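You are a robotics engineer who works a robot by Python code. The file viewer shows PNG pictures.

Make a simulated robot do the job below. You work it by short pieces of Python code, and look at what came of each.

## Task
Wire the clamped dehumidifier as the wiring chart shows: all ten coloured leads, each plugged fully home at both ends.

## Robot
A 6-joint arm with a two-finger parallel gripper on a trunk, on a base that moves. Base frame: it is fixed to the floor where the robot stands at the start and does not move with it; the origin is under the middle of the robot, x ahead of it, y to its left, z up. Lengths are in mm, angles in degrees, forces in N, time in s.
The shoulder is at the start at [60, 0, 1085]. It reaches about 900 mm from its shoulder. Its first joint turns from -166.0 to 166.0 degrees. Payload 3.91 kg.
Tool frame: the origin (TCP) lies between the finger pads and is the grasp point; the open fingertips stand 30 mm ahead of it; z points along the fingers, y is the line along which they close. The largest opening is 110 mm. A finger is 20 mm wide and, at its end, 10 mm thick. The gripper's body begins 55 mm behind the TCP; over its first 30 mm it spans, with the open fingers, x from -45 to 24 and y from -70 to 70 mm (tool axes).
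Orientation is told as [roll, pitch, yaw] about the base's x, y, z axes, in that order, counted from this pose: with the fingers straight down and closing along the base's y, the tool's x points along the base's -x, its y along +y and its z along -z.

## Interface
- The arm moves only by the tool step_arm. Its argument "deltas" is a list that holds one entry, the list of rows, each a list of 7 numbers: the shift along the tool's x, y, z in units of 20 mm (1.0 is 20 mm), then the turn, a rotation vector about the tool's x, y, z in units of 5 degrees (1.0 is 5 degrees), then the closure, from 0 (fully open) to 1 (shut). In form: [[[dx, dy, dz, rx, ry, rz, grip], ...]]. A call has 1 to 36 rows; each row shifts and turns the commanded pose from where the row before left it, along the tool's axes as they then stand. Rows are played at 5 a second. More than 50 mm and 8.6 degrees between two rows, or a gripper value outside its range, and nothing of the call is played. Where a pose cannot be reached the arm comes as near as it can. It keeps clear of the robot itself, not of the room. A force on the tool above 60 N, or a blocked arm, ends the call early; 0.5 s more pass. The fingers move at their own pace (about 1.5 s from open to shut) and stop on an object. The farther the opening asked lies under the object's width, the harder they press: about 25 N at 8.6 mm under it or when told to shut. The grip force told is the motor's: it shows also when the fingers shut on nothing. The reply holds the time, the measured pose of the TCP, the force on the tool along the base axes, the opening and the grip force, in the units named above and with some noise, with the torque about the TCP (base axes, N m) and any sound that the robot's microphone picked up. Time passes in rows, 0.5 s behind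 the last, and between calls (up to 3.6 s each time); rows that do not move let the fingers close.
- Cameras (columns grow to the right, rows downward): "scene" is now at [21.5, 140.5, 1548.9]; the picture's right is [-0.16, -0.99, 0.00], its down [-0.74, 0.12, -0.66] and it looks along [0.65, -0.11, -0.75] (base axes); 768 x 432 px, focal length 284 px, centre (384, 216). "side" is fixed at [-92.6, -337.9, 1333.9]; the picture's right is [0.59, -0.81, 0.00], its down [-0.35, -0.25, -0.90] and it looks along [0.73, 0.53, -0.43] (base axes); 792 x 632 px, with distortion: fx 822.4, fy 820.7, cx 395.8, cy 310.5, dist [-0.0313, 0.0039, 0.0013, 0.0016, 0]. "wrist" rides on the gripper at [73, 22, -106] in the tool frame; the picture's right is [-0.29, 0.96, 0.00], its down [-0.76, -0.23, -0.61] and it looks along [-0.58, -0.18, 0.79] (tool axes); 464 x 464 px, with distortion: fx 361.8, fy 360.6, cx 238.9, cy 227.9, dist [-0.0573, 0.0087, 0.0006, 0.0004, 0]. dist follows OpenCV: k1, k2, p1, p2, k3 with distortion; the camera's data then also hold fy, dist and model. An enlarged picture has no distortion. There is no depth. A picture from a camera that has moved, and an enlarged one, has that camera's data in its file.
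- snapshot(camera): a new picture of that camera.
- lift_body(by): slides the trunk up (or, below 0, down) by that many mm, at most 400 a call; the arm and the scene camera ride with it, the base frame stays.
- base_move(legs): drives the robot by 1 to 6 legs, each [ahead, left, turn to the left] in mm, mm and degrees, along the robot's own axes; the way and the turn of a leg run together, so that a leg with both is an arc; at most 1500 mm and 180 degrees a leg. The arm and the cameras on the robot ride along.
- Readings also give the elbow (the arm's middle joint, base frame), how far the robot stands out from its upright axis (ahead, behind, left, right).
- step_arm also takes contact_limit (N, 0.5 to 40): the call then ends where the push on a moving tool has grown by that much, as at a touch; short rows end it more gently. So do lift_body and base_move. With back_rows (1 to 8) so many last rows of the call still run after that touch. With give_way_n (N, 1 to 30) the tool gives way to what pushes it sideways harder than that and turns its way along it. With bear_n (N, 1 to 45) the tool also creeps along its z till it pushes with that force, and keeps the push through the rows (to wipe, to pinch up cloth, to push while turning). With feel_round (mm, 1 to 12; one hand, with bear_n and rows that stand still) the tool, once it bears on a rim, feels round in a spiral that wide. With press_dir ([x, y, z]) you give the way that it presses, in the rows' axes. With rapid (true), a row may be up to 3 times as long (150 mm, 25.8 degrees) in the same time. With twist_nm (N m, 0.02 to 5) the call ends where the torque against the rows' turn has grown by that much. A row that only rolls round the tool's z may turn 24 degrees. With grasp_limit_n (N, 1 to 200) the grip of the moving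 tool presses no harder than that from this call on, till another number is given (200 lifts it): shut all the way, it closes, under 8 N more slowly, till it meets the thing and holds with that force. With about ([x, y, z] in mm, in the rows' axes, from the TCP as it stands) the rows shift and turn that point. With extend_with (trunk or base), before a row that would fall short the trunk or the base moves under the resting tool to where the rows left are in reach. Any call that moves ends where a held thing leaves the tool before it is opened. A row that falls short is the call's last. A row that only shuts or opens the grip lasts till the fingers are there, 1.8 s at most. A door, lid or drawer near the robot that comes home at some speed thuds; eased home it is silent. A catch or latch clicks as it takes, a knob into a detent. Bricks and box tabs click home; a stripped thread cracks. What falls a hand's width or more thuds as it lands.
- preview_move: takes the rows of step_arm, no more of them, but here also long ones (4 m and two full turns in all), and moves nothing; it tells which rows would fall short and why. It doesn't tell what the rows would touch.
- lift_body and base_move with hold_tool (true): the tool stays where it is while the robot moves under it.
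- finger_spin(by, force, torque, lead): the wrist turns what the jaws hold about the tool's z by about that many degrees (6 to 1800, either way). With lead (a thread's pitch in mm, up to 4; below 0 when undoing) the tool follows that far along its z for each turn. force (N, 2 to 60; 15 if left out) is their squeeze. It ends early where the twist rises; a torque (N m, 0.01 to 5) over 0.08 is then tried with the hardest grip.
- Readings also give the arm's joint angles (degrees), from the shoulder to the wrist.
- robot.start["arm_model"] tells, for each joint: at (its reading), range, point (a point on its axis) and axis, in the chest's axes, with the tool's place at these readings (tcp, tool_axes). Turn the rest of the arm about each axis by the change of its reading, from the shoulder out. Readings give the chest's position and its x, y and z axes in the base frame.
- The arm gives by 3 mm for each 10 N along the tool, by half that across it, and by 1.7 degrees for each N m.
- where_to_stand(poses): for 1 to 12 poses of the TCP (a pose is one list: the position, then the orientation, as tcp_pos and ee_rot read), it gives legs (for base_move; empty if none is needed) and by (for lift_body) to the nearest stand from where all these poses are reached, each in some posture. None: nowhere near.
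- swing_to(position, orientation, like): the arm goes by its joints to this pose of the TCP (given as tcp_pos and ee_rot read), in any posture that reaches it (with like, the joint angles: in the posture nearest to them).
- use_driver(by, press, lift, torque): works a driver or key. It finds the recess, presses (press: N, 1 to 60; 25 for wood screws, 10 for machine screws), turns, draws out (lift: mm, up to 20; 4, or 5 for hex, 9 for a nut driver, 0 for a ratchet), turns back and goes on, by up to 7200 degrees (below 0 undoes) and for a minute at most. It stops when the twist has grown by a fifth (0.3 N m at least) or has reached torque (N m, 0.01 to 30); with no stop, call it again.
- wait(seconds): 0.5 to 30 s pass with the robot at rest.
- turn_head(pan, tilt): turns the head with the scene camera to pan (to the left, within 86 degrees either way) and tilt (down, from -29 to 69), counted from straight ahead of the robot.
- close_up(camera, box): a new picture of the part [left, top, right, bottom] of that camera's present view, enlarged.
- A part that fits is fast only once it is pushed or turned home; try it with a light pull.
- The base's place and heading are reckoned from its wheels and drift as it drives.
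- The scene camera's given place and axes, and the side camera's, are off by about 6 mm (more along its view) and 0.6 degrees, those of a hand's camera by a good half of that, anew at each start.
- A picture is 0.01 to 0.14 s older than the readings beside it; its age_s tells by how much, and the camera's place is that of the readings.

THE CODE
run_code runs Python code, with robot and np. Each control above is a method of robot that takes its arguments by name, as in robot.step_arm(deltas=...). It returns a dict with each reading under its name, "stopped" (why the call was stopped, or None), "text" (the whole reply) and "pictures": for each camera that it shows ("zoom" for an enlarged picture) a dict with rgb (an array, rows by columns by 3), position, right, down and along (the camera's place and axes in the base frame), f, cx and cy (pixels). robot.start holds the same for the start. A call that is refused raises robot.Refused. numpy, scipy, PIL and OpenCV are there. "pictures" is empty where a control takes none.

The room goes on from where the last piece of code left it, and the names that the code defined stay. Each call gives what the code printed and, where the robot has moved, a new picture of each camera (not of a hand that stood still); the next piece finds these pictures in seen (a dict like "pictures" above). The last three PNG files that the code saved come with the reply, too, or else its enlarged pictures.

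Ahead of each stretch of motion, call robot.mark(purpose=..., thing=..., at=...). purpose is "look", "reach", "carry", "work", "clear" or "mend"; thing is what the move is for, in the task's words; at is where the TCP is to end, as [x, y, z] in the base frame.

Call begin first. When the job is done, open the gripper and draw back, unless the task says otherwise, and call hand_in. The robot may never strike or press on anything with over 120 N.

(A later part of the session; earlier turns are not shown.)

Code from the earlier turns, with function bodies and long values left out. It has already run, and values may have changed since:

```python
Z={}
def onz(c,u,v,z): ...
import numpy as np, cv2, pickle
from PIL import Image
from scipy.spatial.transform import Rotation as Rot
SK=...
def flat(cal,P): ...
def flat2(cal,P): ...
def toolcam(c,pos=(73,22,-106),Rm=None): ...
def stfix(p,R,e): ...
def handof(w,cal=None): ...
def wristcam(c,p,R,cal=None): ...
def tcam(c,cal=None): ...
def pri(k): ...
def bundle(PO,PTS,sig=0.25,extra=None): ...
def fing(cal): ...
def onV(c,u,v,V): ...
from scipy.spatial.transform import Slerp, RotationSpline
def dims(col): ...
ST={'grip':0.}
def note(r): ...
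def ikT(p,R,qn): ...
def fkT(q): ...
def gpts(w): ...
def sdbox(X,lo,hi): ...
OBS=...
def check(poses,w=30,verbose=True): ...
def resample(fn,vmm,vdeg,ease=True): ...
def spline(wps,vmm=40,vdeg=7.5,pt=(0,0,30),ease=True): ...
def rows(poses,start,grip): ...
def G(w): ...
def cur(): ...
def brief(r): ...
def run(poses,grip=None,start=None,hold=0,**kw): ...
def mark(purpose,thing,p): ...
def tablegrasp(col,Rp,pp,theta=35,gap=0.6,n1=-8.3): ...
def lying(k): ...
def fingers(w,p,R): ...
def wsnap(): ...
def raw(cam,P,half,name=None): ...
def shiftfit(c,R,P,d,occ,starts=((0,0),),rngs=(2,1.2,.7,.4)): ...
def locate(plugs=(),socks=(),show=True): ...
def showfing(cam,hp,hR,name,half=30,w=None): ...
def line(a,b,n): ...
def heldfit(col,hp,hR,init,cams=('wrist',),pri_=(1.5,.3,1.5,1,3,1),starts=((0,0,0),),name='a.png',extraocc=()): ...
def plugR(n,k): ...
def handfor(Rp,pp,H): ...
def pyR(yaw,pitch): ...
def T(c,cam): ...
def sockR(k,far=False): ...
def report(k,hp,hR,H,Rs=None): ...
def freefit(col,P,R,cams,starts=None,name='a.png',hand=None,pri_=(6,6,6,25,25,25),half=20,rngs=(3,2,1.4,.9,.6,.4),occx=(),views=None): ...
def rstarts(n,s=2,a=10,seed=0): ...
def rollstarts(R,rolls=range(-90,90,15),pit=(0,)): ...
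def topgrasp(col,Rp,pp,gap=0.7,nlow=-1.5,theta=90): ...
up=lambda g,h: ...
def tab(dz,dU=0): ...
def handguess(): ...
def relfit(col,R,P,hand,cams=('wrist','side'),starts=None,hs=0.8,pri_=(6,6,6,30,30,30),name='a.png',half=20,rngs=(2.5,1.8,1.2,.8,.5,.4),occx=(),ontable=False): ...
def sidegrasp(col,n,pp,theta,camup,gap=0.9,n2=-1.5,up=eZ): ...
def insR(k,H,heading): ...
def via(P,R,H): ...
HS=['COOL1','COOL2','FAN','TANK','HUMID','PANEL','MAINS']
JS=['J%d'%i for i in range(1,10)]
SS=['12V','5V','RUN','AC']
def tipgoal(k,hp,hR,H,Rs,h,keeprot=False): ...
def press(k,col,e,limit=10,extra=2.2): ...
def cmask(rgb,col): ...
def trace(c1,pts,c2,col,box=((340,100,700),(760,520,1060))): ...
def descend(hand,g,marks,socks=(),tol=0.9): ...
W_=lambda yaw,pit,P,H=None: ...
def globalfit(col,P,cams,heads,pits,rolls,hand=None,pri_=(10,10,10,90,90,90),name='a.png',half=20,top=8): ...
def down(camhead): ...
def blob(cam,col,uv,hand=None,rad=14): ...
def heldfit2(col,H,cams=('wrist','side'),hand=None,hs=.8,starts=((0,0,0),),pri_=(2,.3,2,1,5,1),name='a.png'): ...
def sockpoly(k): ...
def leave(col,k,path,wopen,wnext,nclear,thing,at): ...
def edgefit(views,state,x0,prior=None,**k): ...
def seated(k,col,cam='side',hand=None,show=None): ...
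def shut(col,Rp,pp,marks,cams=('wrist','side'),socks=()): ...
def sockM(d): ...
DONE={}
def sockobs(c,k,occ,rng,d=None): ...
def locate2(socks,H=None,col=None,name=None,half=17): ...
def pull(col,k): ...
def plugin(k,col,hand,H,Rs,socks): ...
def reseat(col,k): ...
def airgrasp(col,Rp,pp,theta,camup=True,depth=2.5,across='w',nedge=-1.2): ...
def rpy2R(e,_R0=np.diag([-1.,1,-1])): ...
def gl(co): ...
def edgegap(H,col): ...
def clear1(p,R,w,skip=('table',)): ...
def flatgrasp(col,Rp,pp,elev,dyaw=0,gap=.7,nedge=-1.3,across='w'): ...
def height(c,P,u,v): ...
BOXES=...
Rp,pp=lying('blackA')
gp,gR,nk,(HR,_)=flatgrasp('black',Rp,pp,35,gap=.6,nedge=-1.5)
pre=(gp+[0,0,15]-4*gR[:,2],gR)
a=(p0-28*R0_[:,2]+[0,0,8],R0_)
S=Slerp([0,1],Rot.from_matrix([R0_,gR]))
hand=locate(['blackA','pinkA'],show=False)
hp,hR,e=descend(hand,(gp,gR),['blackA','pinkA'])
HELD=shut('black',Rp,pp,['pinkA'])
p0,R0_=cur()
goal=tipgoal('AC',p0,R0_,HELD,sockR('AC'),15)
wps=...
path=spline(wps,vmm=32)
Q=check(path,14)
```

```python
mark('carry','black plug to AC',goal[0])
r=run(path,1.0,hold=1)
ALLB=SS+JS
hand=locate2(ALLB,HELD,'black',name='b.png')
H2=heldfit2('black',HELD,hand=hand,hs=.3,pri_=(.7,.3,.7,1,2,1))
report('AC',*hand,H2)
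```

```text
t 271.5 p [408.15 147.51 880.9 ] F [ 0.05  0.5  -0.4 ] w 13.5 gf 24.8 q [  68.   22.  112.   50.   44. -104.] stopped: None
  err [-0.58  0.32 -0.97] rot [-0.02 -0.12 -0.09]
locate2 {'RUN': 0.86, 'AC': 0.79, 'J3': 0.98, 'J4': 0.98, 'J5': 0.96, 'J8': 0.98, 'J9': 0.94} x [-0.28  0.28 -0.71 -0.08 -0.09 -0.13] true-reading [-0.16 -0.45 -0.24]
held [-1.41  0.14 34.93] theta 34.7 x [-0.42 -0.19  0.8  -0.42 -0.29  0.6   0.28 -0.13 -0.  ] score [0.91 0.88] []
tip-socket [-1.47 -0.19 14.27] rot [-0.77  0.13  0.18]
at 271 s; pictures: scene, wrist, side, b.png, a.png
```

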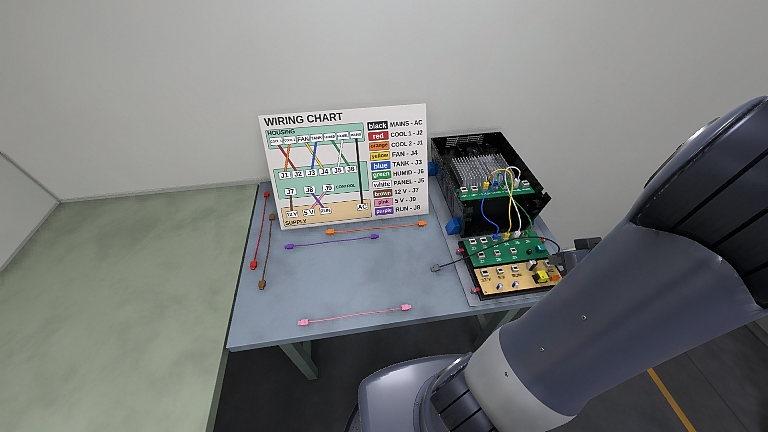

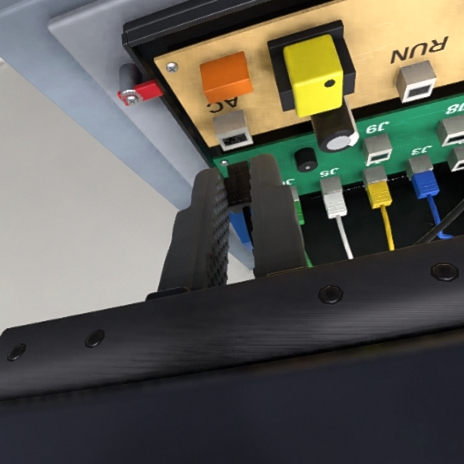

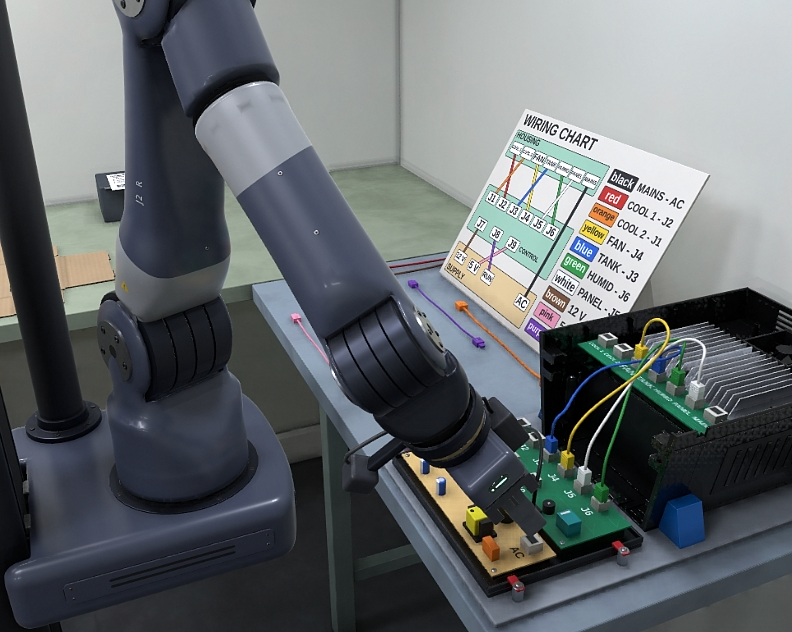

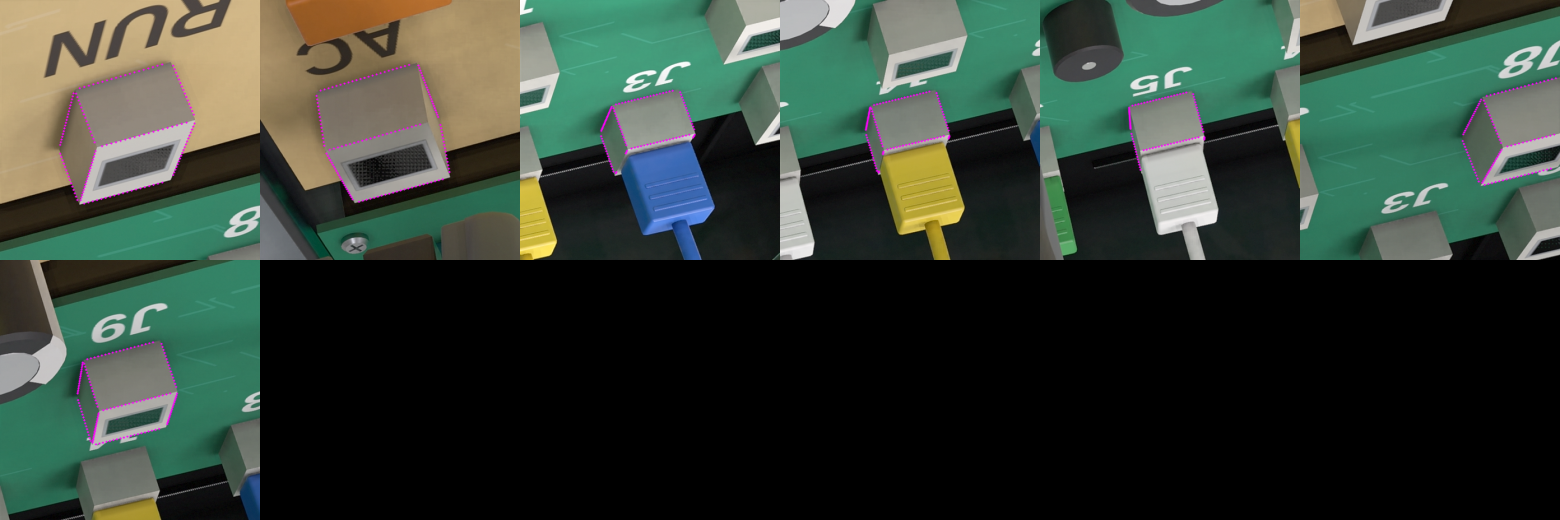

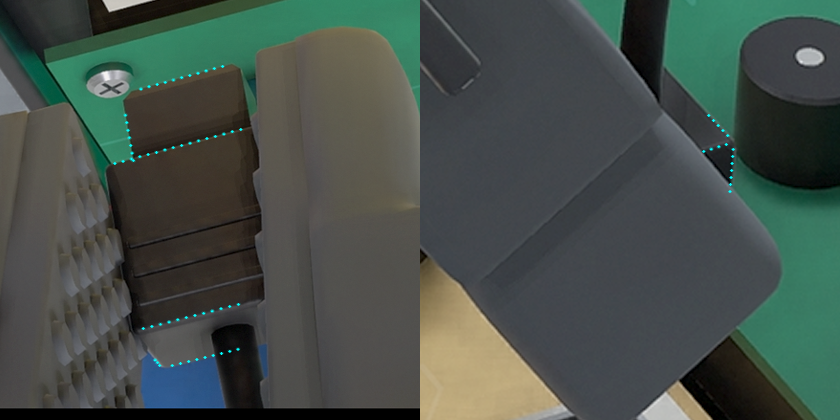

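```python
HELD=(H2[0],0.35*HELD[1]+0.65*H2[1])
snap=plugin('AC','black',hand,HELD,sockR('AC'),ALLB); print(snap)
```

```text
tip-socket [-1.19 -0.27 14.12] rot [-0.77  0.13  0.18]
t 272.4 p [408.61 149.29 868.3 ] F [-0.65  0.31  0.2 ] w 13.5 gf 25.0 q [  68.   24.  112.   52.   42. -106.] stopped: None
  err [-0.5   2.37 -0.8 ] rot [ 0.29 -0.04 -0.35]
locate2 {'RUN': 0.87, 'AC': 0.73, 'J3': 0.98, 'J4': 0.99, 'J5': 0.97, 'J9': 0.96} x [-0.56 -0.53 -0.03  0.06 -0.03  0.  ] true-reading [ 0.62 -0.56  0.03]
tip-socket [0.14 1.86 1.84] rot [ 0.27 -0.02 -0.31]
t 273.1 p [409.69 147.26 869.9 ] F [ 0.93  0.2  -0.2 ] w 13.5 gf 25.1 q [  68.   24.  112.   51.   42. -106.] stopped: None
  err [0.59 0.34 1.6 ] rot [-0.2  -0.03  0.41]
locate2 {'RUN': 0.89, 'AC': 0.73, 'J3': 0.98, 'J4': 0.99, 'J5': 0.97, 'J9': 0.97} x [-0.42 -0.22 -0.74 -0.01 -0.01 -0.08] true-reading [-0.01 -0.71 -1.47]
tip-socket [ 0.54 -0.47  1.91] rot [-0.28  0.07  0.23]
t 276.6 p [410.08 146.79 862.  ] F [-1.19  1.04 -2.3 ] w 13.5 gf 24.9 q [  68.   25.  112.   53.   42. -108.] stopped: stopped in row 14: the force on the tool changed by as much as was asked; the commanded pose now lies on the row's line, as far along as the tool got
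  err [ 0.82 -0.84  6.81] rot [ 0.16 -0.2  -0.29]
locate2 {'RUN': 0.89, 'AC': 0.84, 'J3': 0.97, 'J4': 0.97, 'J5': 0.97, 'J9': 0.95} x [-0.49 -0.22 -0.6  -0.01  0.07  0.05] true-reading [-0.8  -0.34 -1.18]
tip-socket [ 0.24 -0.47 -5.64] rot [-0.12 -0.08  0.21]
AC black wrist gap 2.25 [-0.9  -0.05  2.25  0.28 -0.45  0.28] score 0.87
False
at 277 s; pictures: scene, wrist, side, a.png
```

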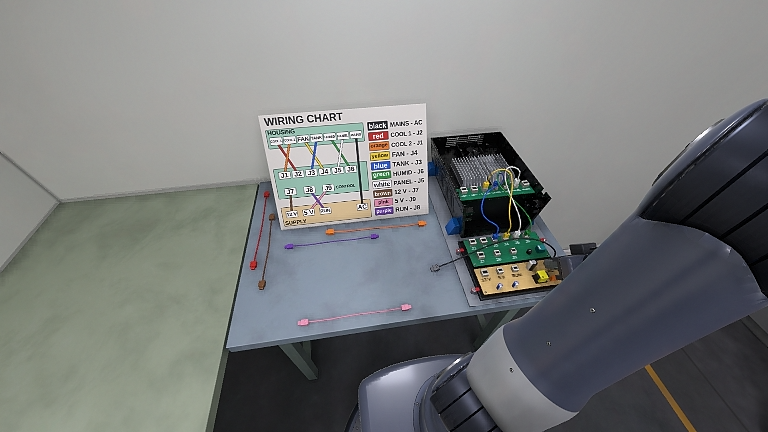

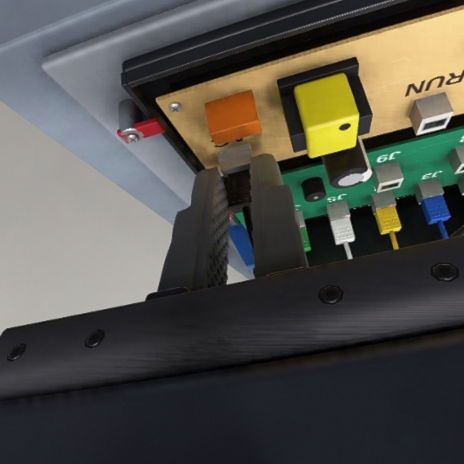

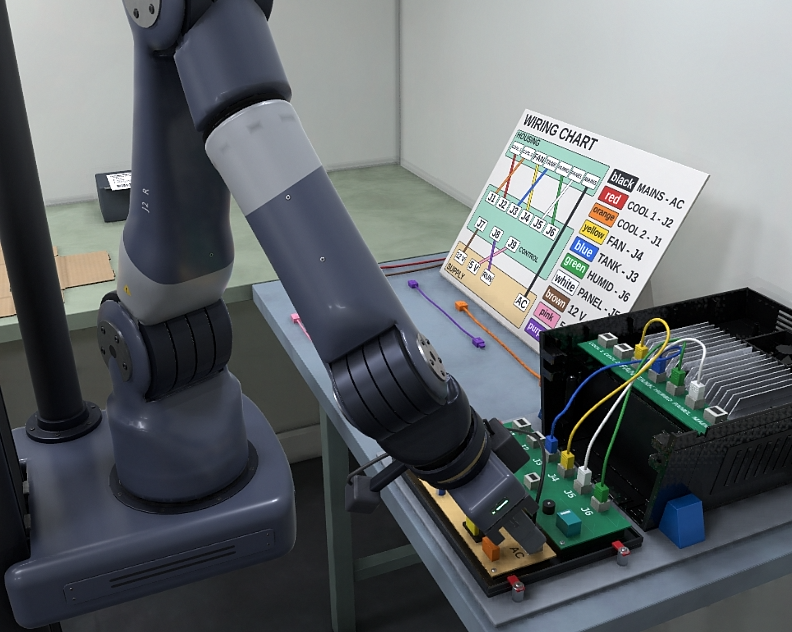

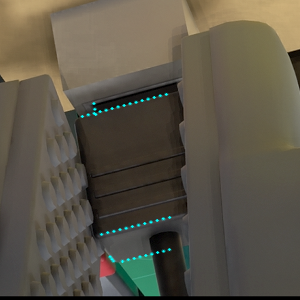

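```python
def press2(col,k,depth,limit):
    p0,R0_=cur(); mark('work','%s plug into %s'%(col,k),p0-[0,0,depth]); tot=depth+limit*0.33+1.5
    return run(line((p0,R0_),(p0-[0,0,tot],R0_),int(np.ceil(tot/0.85))),1.0,contact_limit=limit)
r=press2('black','AC',2.3,21)
hand=locate2(ALLB,HELD,'black'); report('AC',*hand,HELD)
Image.fromarray(seated('AC','black','wrist',hand)).save('a.png')
```

```text
t 279.6 p [408.85 147.11 858.2 ] F [ 3.33  3.01 19.  ] w 13.6 gf 25.2 q [  69.   26.  113.   55.   42. -111.] stopped: None heard: snap
  err [-1.23  0.32  6.93] rot [-0.03 -0.9   0.2 ]
locate2 {'RUN': 0.89, 'AC': 0.82, 'J3': 0.96, 'J4': 0.87, 'J5': 0.99, 'J9': 0.93} x [-0.39 -0.9   0.51 -0.04  0.03 -0.02] true-reading [-0.17 -0.75  0.29]
tip-socket [ 0.23 -0.59 -7.6 ] rot [-0.25 -1.07  0.34]
AC black wrist gap -0.14 [-0.08 -0.4  -0.14 -0.16 -1.35  0.11] score 0.89
at 280 s; pictures: scene, wrist, side, a.png
```

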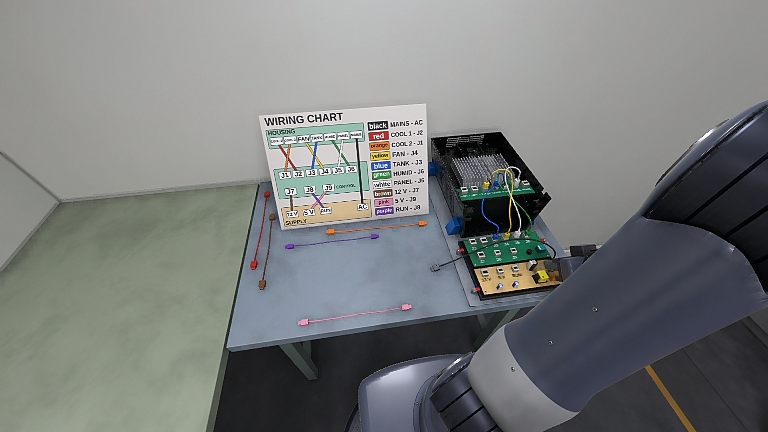

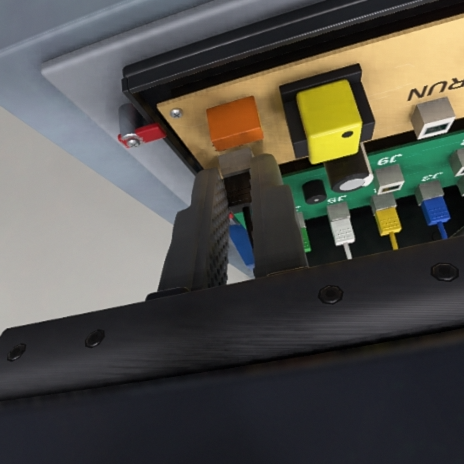

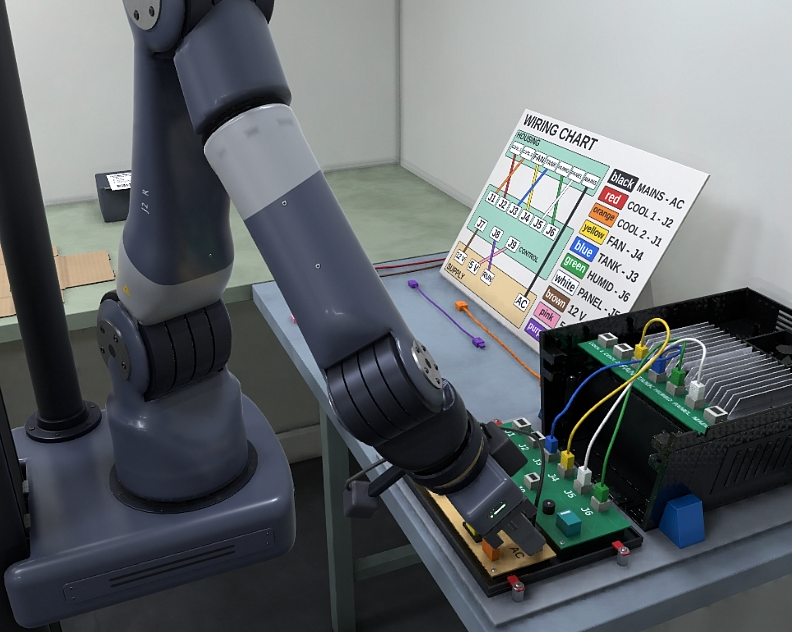

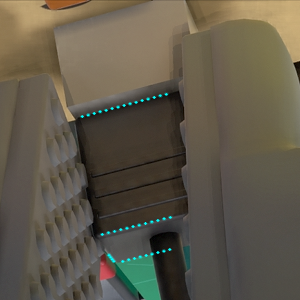

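```python
DONE['AC']='black'
r=pull('black','AC')
hand=locate2(ALLB,HELD,'black'); report('AC',*hand,HELD); seated('AC','black','wrist',hand)
c,u,v=blob('scene','black',(435,268)); P=onz(c,u,v,805); print(P)
Rf,Pf=globalfit('black',P,('scene',),(90,112,135),(10,),(-45,0,45,90),pri_=(6,6,1,40,20,40))
```

```text
t 281.8 p [409.49 147.02 858.6 ] F [-0.97  1.05 -2.3 ] w 13.5 gf 25.5 q [  68.   25.  112.   53.   42. -108.] stopped: None
  err [ 0.63 -0.09 -9.3 ] rot [0.19 1.09 0.02]
pull: moved [ 0.63 -0.09  0.4 ]
locate2 {'RUN': 0.89, 'AC': 0.82, 'J3': 0.98, 'J4': 0.97, 'J5': 0.98, 'J6': 0.99, 'J9': 0.95} x [-0.23  0.26  0.11 -0.05  0.08 -0.04] true-reading [-0.14 -0.71  0.3 ]
tip-socket [ 0.21 -0.56 -7.61] rot [-0.04  0.06  0.23]
AC black wrist gap -0.11 [-0.05 -0.67 -0.11  0.01 -0.38 -0.06] score 0.89
[479.98 413.36 805.  ]
[0.82] [479.47 417.93 803.68] [96.27 16.07 -6.6 ] n [-0.1   0.96 -0.28] w [-0.98 -0.14 -0.11]
[0.82] [479.48 417.92 803.66] [96.22 16.16 -6.61] n [-0.1   0.95 -0.28] w [-0.98 -0.14 -0.11]
[0.67] [478.86 417.93 803.84] [96.16 17.41 99.75] n [-0.1   0.95 -0.3 ] w [0.14 0.31 0.94]
[0.65] [480.74 418.01 803.63] [95.62 18.02 46.8 ] n [-0.09  0.95 -0.31] w [-0.7   0.16  0.69]
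[0.63] [479.13 417.95 803.81] [ 96.15  14.63 -36.67] n [-0.1   0.96 -0.25] w [-0.78 -0.24 -0.58]
[0.62] [480.5  417.71 803.19] [98.43 19.91 84.14] n [-0.14  0.93 -0.34] w [-0.15  0.32  0.94]
[0.56] [457.76 430.55 842.52] [109.24  -4.89 -26.49] n [-0.33  0.94  0.09] w [-0.86 -0.26 -0.44]
[0.4] [479.6  419.15 804.12] [106.06   6.36  47.32] n [-0.27  0.96 -0.11] w [-0.67 -0.11  0.73]
at 282 s; pictures: scene, wrist, side, a.png
```

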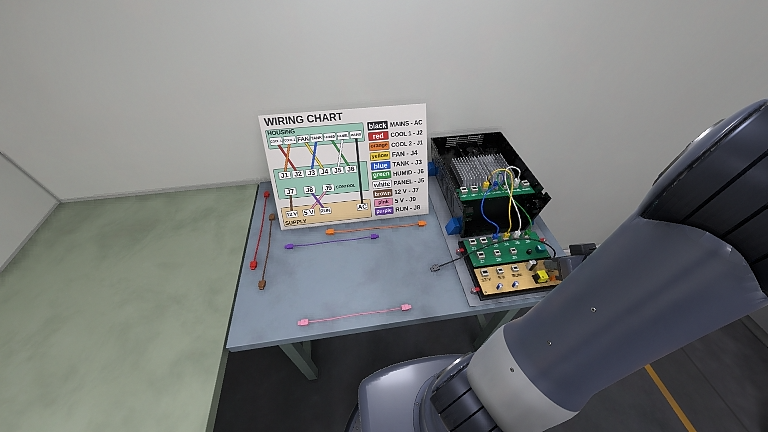

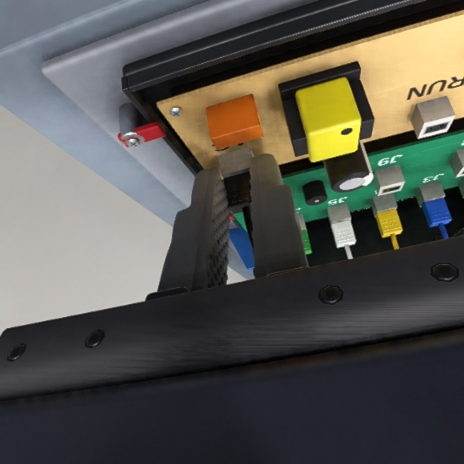

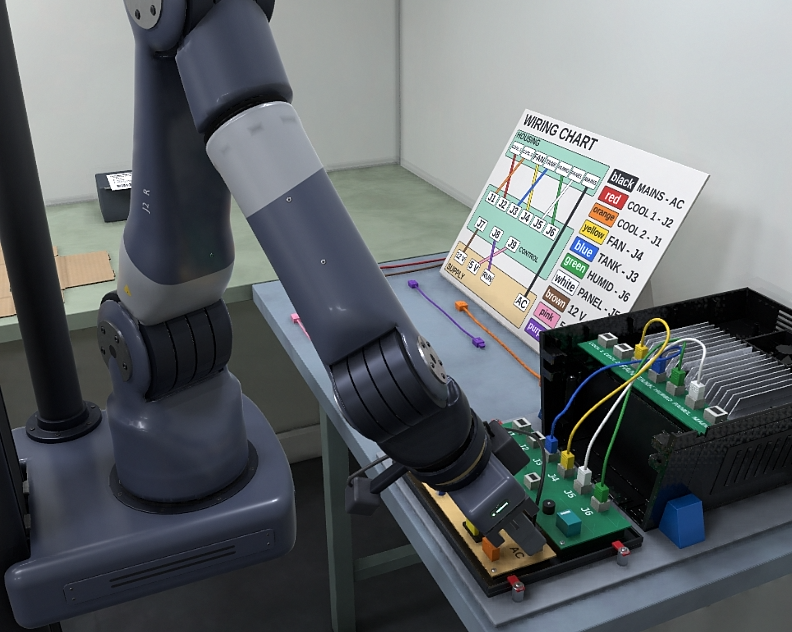

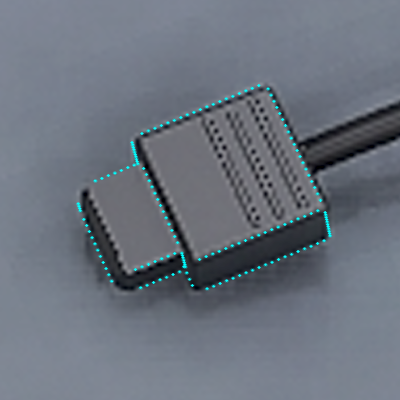

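```python
gp,gR,nk,(HR,_)=flatgrasp('black',Rf,Pf,60,0,gap=.5,nedge=-1.6); print(nk,clear1(gp,gR,23))
H=(HR,gR.T@(Pf-gp)); p,R=tipgoal('MAINS',gp,gR,H,sockR('MAINS'),-7.3); print(p,ikT(p,R,ST['q']),clear1(p,R,17))
p0,R0_=cur()
pre=(gp-22*gR[:,2]+[0,0,3],gR)
a=(p0-24*R0_[:,2]+[0,0,8],R0_)
S=Slerp([0,1],Rot.from_matrix([R0_,gR]))
path=line((p0,R0_),a,2)+spline([a,(a[0]+[-15,6,25],R0_),(np.array([405,260,945.]),S(.35).as_matrix()),(np.array([462,378,915.]),S(.88).as_matrix()),pre],vmm=36)
Q=check(path,23)
if Q is not None:
    r=leave('black','AC',path,19,23,4,'black lead, free plug',gp)
    hand=handguess()
    Rf2,Pf2,hp,hR=relfit('black',Rf,Pf,hand,cams=('wrist','side'),starts=rstarts(3,1.5,5),hs=1.,ontable=True)
    print(hp-ST['p']); showfing('side',hp,hR,'b.png')
```

```text
(np.float64(-15.476548411290617), np.float64(-8.909914883515665)) {'wallL': (4.6, 'body')}
[604.15 139.95 949.29] [ 46.64  28.66  90.6   51.84  39.53 -81.36] {'housing': (11.8, 'tip'), 'wallR': (1.1, 'tip'), 'socks': (1.8, 'tip')}
19 rows; q end [ 28.  29. 106.  26.  66.  39.] margin 37 max dq [ 5.  6.  2.  6.  3. 16.] J6 [44. 71.] {'table': (22.6, 'tip', 18), 'wallL': (4.5, 'body', 18), 'boards': (20.9, 'tip', 0), 'caps': (3.7, 'tip', 0), 'plate': (27.2, 'tip', 18), 'clamps': (32.0, 'finger', 18), 'socks': (5.4, 'tip', 0)}
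t 283.9 p [379.8  157.93 915.1 ] F [-0.17 -0.1  -0.5 ] w 19.4 gf 0.0 q [  72.   15.  113.   44.   50. -100.] stopped: None
  err [-1.25  0.92 -0.09] rot [-0.29  0.35 -0.3 ]
t 287.6 p [484.41 381.4  853.  ] F [-0.22 -0.02  0.5 ] w 23.1 gf 0.1 q [ 28.  28. 106.  26.  66.  40.] stopped: None
  err [ 1.16 -2.06  0.57] rot [-0.22  0.15 -0.07]
plug [479.24 418.51 804.13] ypr [97.56 13.25 -7.43] hand shift [0.26 0.17 0.99] score [0.82 0.67] [1.5, 1.49, 0.66]
[-0.12 -0.36  0.56]
at 288 s; pictures: scene, wrist, side, a.png, b.png
```

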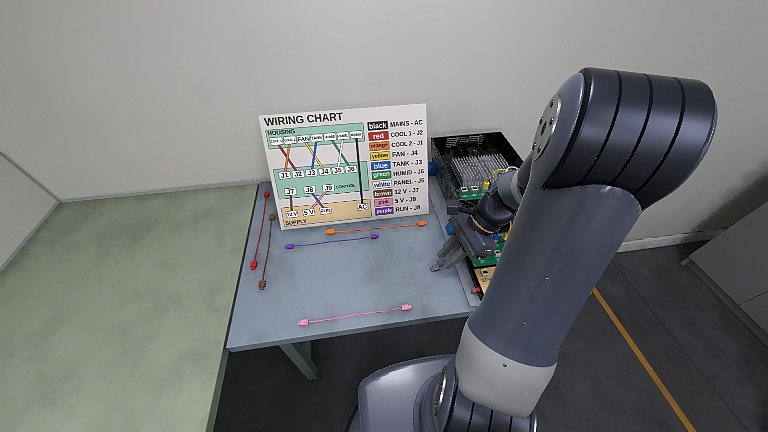

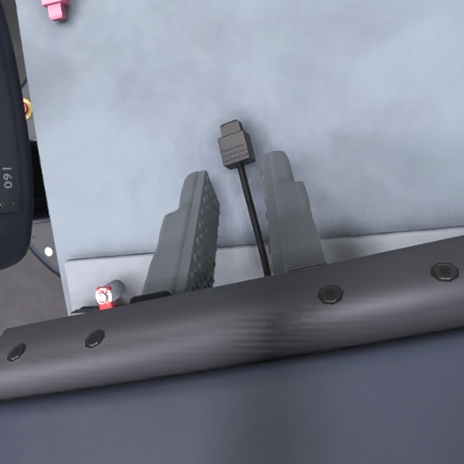

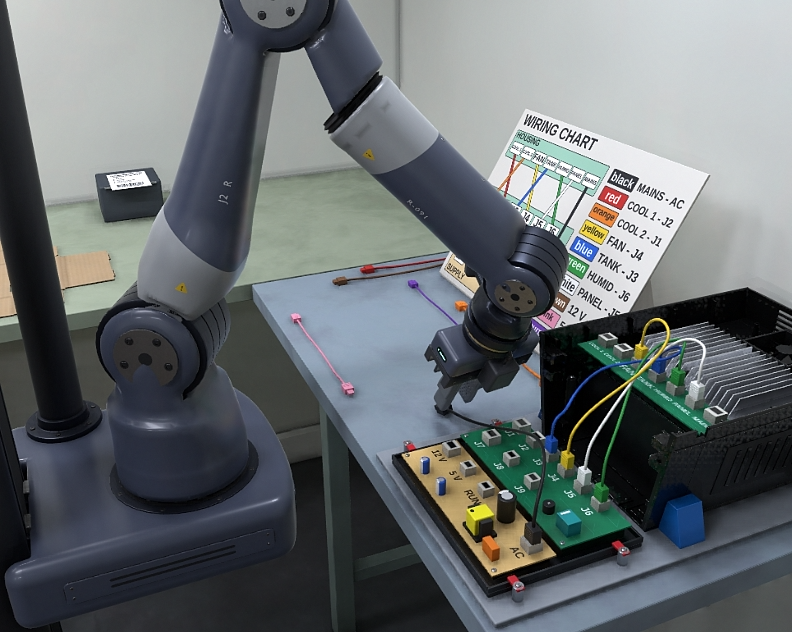

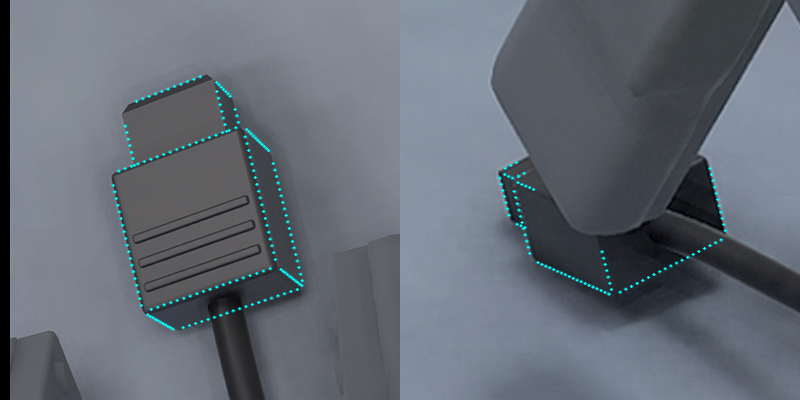

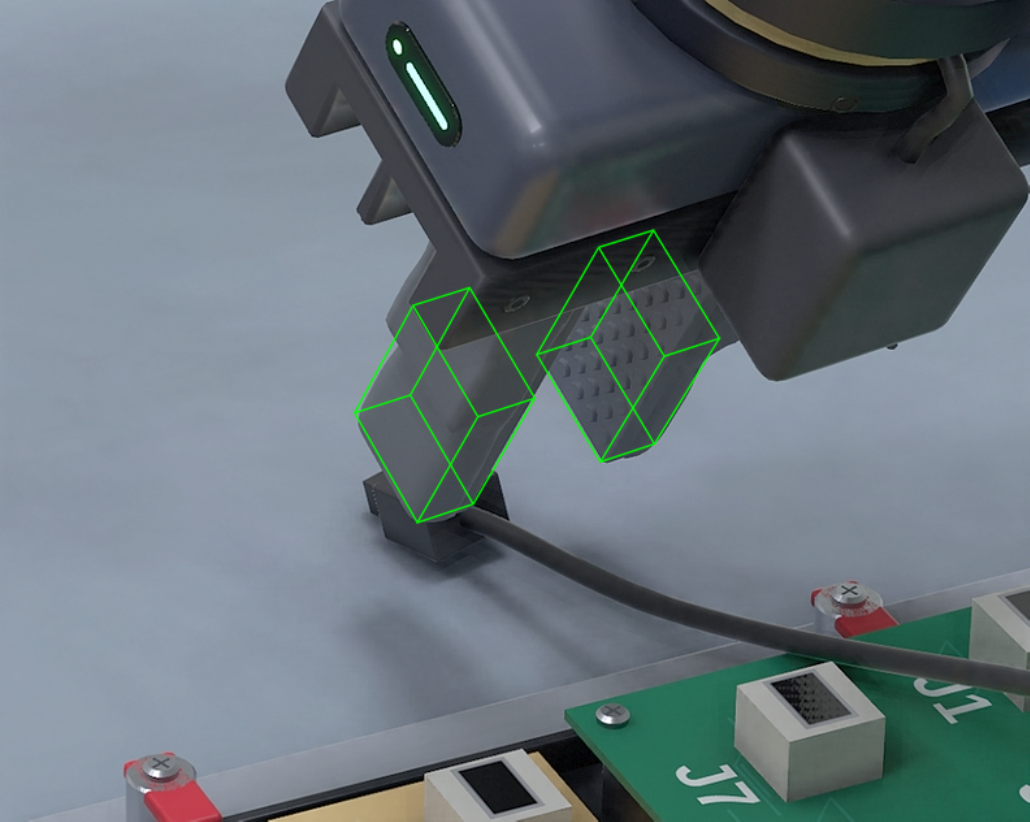

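```python
VIEW=np.array([-.46,-.14,.88])   # wrist camera's ray to the fingertips, tool axes
hp=hp+hR@VIEW*1.0
gp,gR,nk,(HR,_)=flatgrasp('black',Rf2,Pf2,60,-3,gap=.5,nedge=-1.6); print(clear1(gp,gR,23))
a=(gp-10*gR[:,2]+[0,0,1],gR); b=(gp+[0,0,2],gR)
r=run(line((hp,hR),a,3)+line(a,b,2)+line(b,(gp,gR),3),start=(hp,hR),contact_limit=2.5)
Rf3,Pf3,hp,hR=relfit('black',Rf2,Pf2,handguess(),cams=('wrist','side'),hs=.6,ontable=True,pri_=(1,1,1,5,5,5))
print('off',hp-gp,gR.T@(hp-gp),'plug in tool',hR.T@(Pf3-hp),'planned',gR.T@(Pf2-gp)); showfing('side',hp,hR,'b.png')
```

```text
{'wallL': (7.1, 'body')}
t 289.9 p [480.57 397.13 831.2 ] F [-0.75  0.48  0.7 ] w 23.0 gf 0.1 q [ 27.  30. 109.  29.  61.  39.] stopped: stopped in row 8: the force on the tool changed by as much as was asked; the commanded pose now lies on the row's line, as far along as the tool got
  err [-0.94  2.57  0.82] rot [-0.21  0.07  0.39]
plug [478.96 418.02 804.07] ypr [97.78 14.12 -7.09] hand shift [ 0.09 -0.28 -0.5 ] score [0.8  0.71] []
off [-0.42  1.05  0.07] [ 0.97 -0.34  0.48] plug in tool [ 6.4  -0.11 34.09] planned [ 7.71 -0.36 34.76]
at 290 s; pictures: scene, wrist, side, a.png, b.png
```

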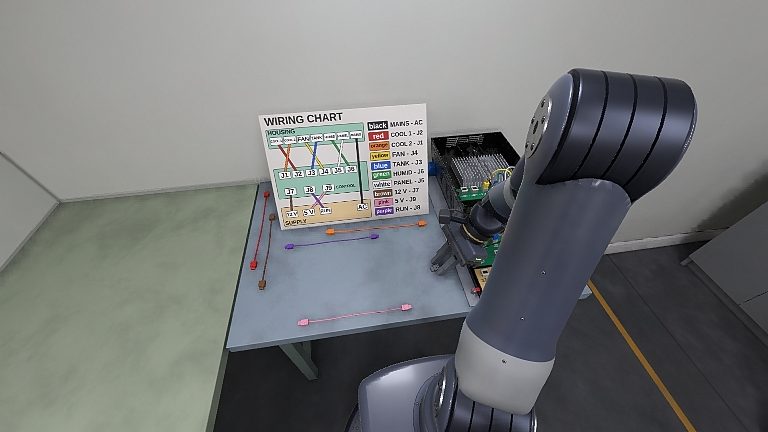

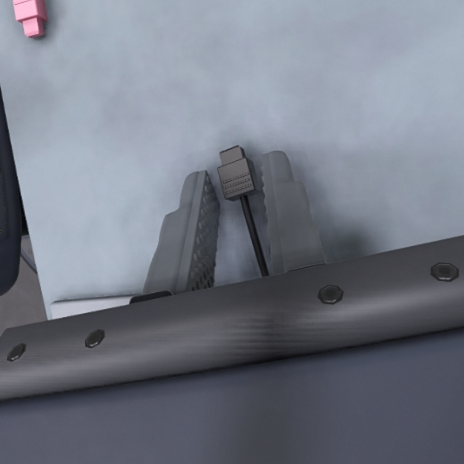

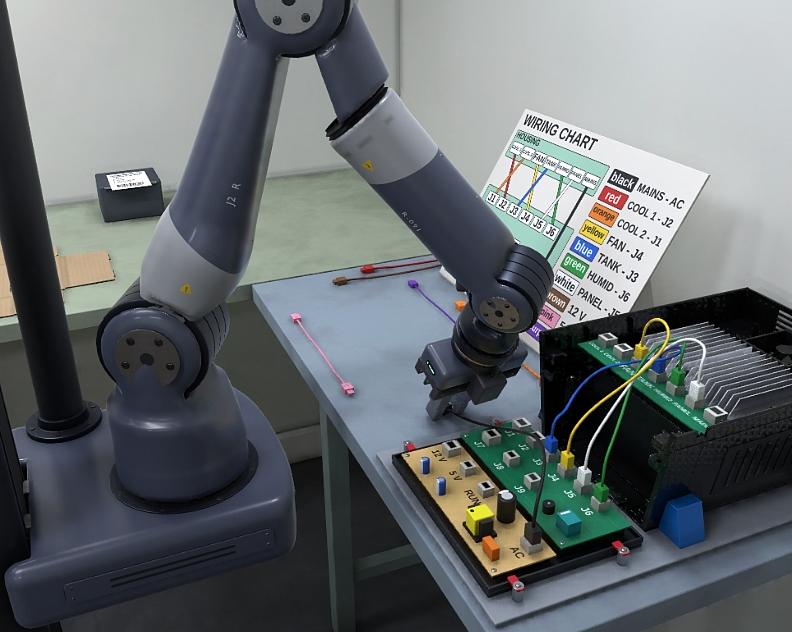

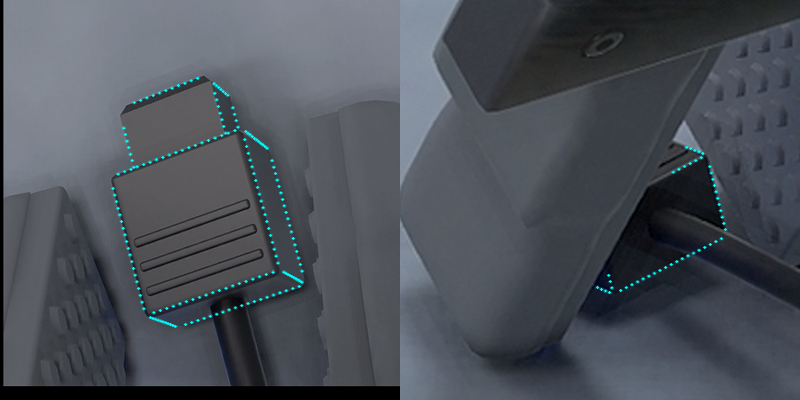

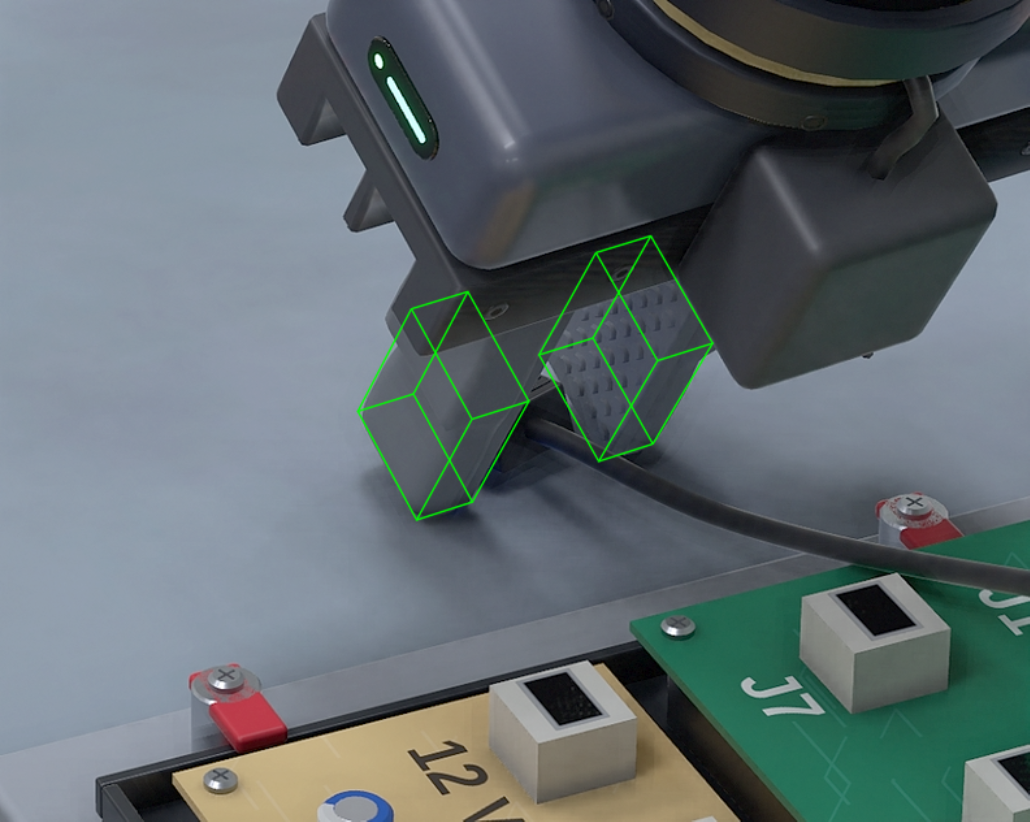

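```python
tg=(hp+np.array([0.2,-1.5,0.5]),hR)
r=run([tg]*5,[G(23),1,1,1,1],start=(hp,hR))
H0=(HR,gR.T@(Pf2-gp)); H0[1][1]=0
hand=handguess()
HELD=heldfit2('black',H0,hand=hand,hs=.8,pri_=(1.5,.3,1,1,5,1),starts=((0,0,0),(1.5,0,0),(-1.5,0,0),(0,1.5,0)))
edgegap(HELD,'black')
```

```text
t 291.8 p [480.5  394.89 831.9 ] F [0.48 0.17 0.4 ] w 13.2 gf 25.0 q [ 27.  30. 109.  28.  61.  39.] stopped: None
  err [-0.78  0.77  0.95] rot [-0.03  0.03 -0.05]
held [ 7.92  0.16 34.31] theta 45.7 x [-0.15 -0.16  0.48 -0.43  1.08 -0.63  0.03 -0.32 -0.5 ] score [0.83 0.55] [1.37, 1.08, 1.07]
finger end stands 1.5 behind the plug face
at 292 s; pictures: scene, wrist, side, a.png
```

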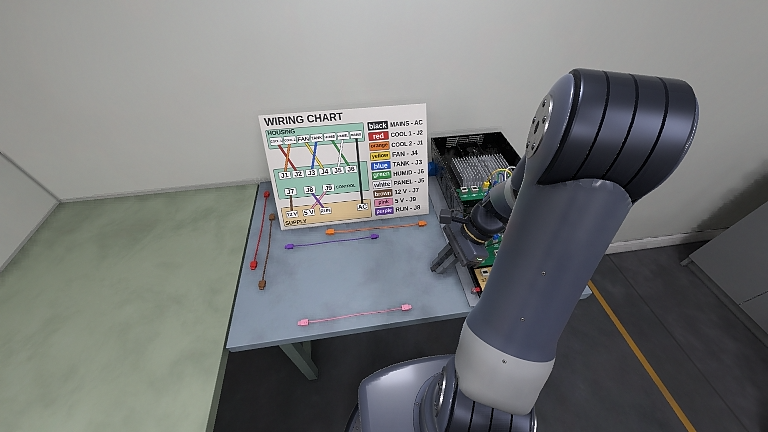

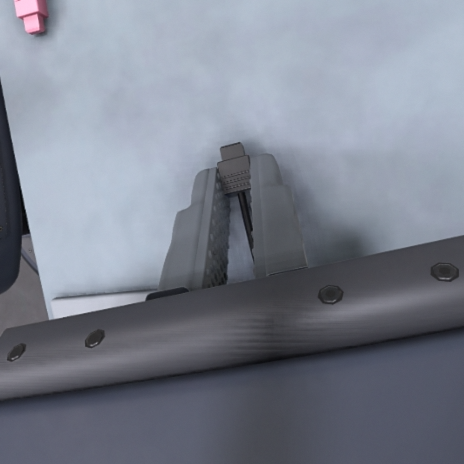

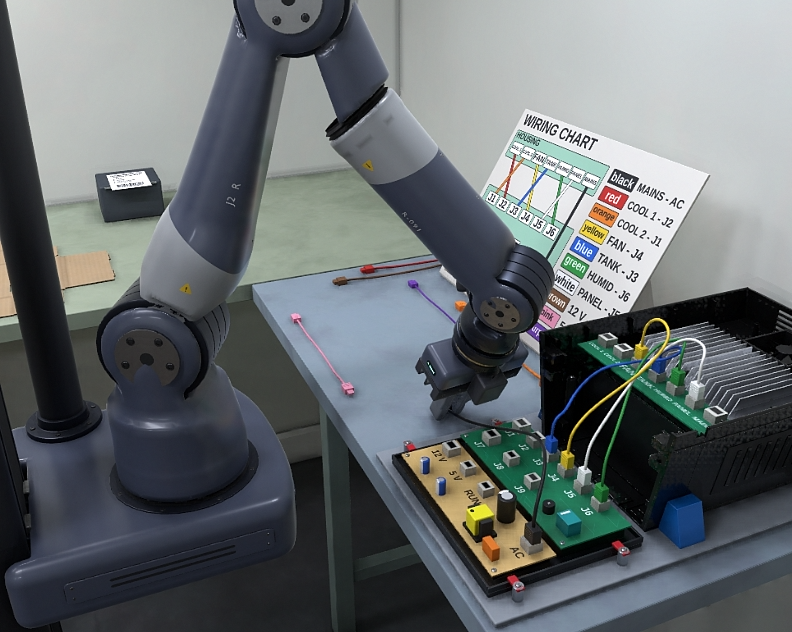

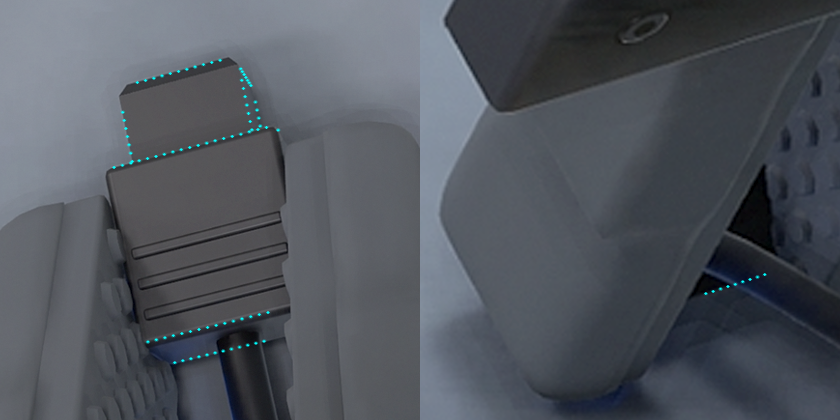

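```python
p0,R0_=cur()
goal=tipgoal('MAINS',p0,R0_,HELD,sockR('MAINS'),20)
wps=[(p0,R0_),W_(95,18,[473,412,832]),W_(112,45,[465,362,925]),W_(150,74,[500,255,1005]),W_(176,88,[580,160,1000]),W_(178.5,90,[618,141,965]),goal]
path=spline(wps,vmm=34)
Q=check(path,14)
print([round(np.linalg.norm(p+R@(HELD[1]-HELD[0][:,0]*14.5)-SK['AC']-[0,0,14.5])) for p,R in path])
def minclear(path,w,skip=('table','socks','caps','plate')):
    P,N=gpts(w); return min(float((f(P[:,:3]@R.T+p)-P[:,3]).min()) for p,R in path for k,f in OBS.items() if k not in skip)
print(minclear(path,14))
if Q is not None and minclear(path,14)>6:
    mark('carry','black plug to MAINS',goal[0])
    r=run(path,1.0,hold=1)
    hand=locate2(HS,HELD,'black',name='b.png')
    H2=heldfit2('black',HELD,hand=hand,hs=.3,pri_=(1,.3,1,1,3,1))
    report('MAINS',*hand,H2)
    c=wristcam(raw('wrist',SK['MAINS']+[0,-8,8],35),*hand); Z['mw']=c; Image.fromarray(cv2.resize((255*(c['rgb']/255.)**.5).astype(np.uint8),None,fx=2,fy=2)).save('c.png')
```

```text
21 rows; q end [ 47.  26.  90.  51.  41. -80.] margin 43 max dq [ 5.  6.  4. 11.  5. 17.] J6 [41. 68.] {'table': (12.2, 'tip', 0), 'wallL': (9.4, 'body', 0), 'wallR': (21.3, 'tip', 20), 'plate': (30.8, 'tip', 0), 'socks': (14.6, 'tip', 20)}
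[261, 254, 245, 238, 234, 230, 226, 224, 223, 223, 222, 221, 217, 212, 210, 211, 218, 230, 232, 228, 225]
9.443530668537505
t 296.4 p [602.13 137.56 973.7 ] F [-0.48 -0.17 -0.2 ] w 13.2 gf 25.3 q [ 48.  26.  90.  52.  41. -81.] stopped: None
  err [-2.13 -2.69 -2.39] rot [ 0.14 -0.34 -0.19]
locate2 {'TANK': 0.51, 'HUMID': 0.93, 'PANEL': 0.99, 'MAINS': 0.98} x [-0.68  0.37  0.83 -0.02  0.    0.02] true-reading [-0.59  0.22  1.04]
held [ 8.38  0.26 33.7 ] theta 45.6 x [-0.09 -0.11  0.76  0.47  0.06 -0.22  0.12 -0.01  0.17] score [0.92 0.52] []
tip-socket [-3.27 -2.38 18.84] rot [ 0.23 -0.36 -0.69]
at 296 s; pictures: scene, wrist, side, b.png, a.png, c.png
```

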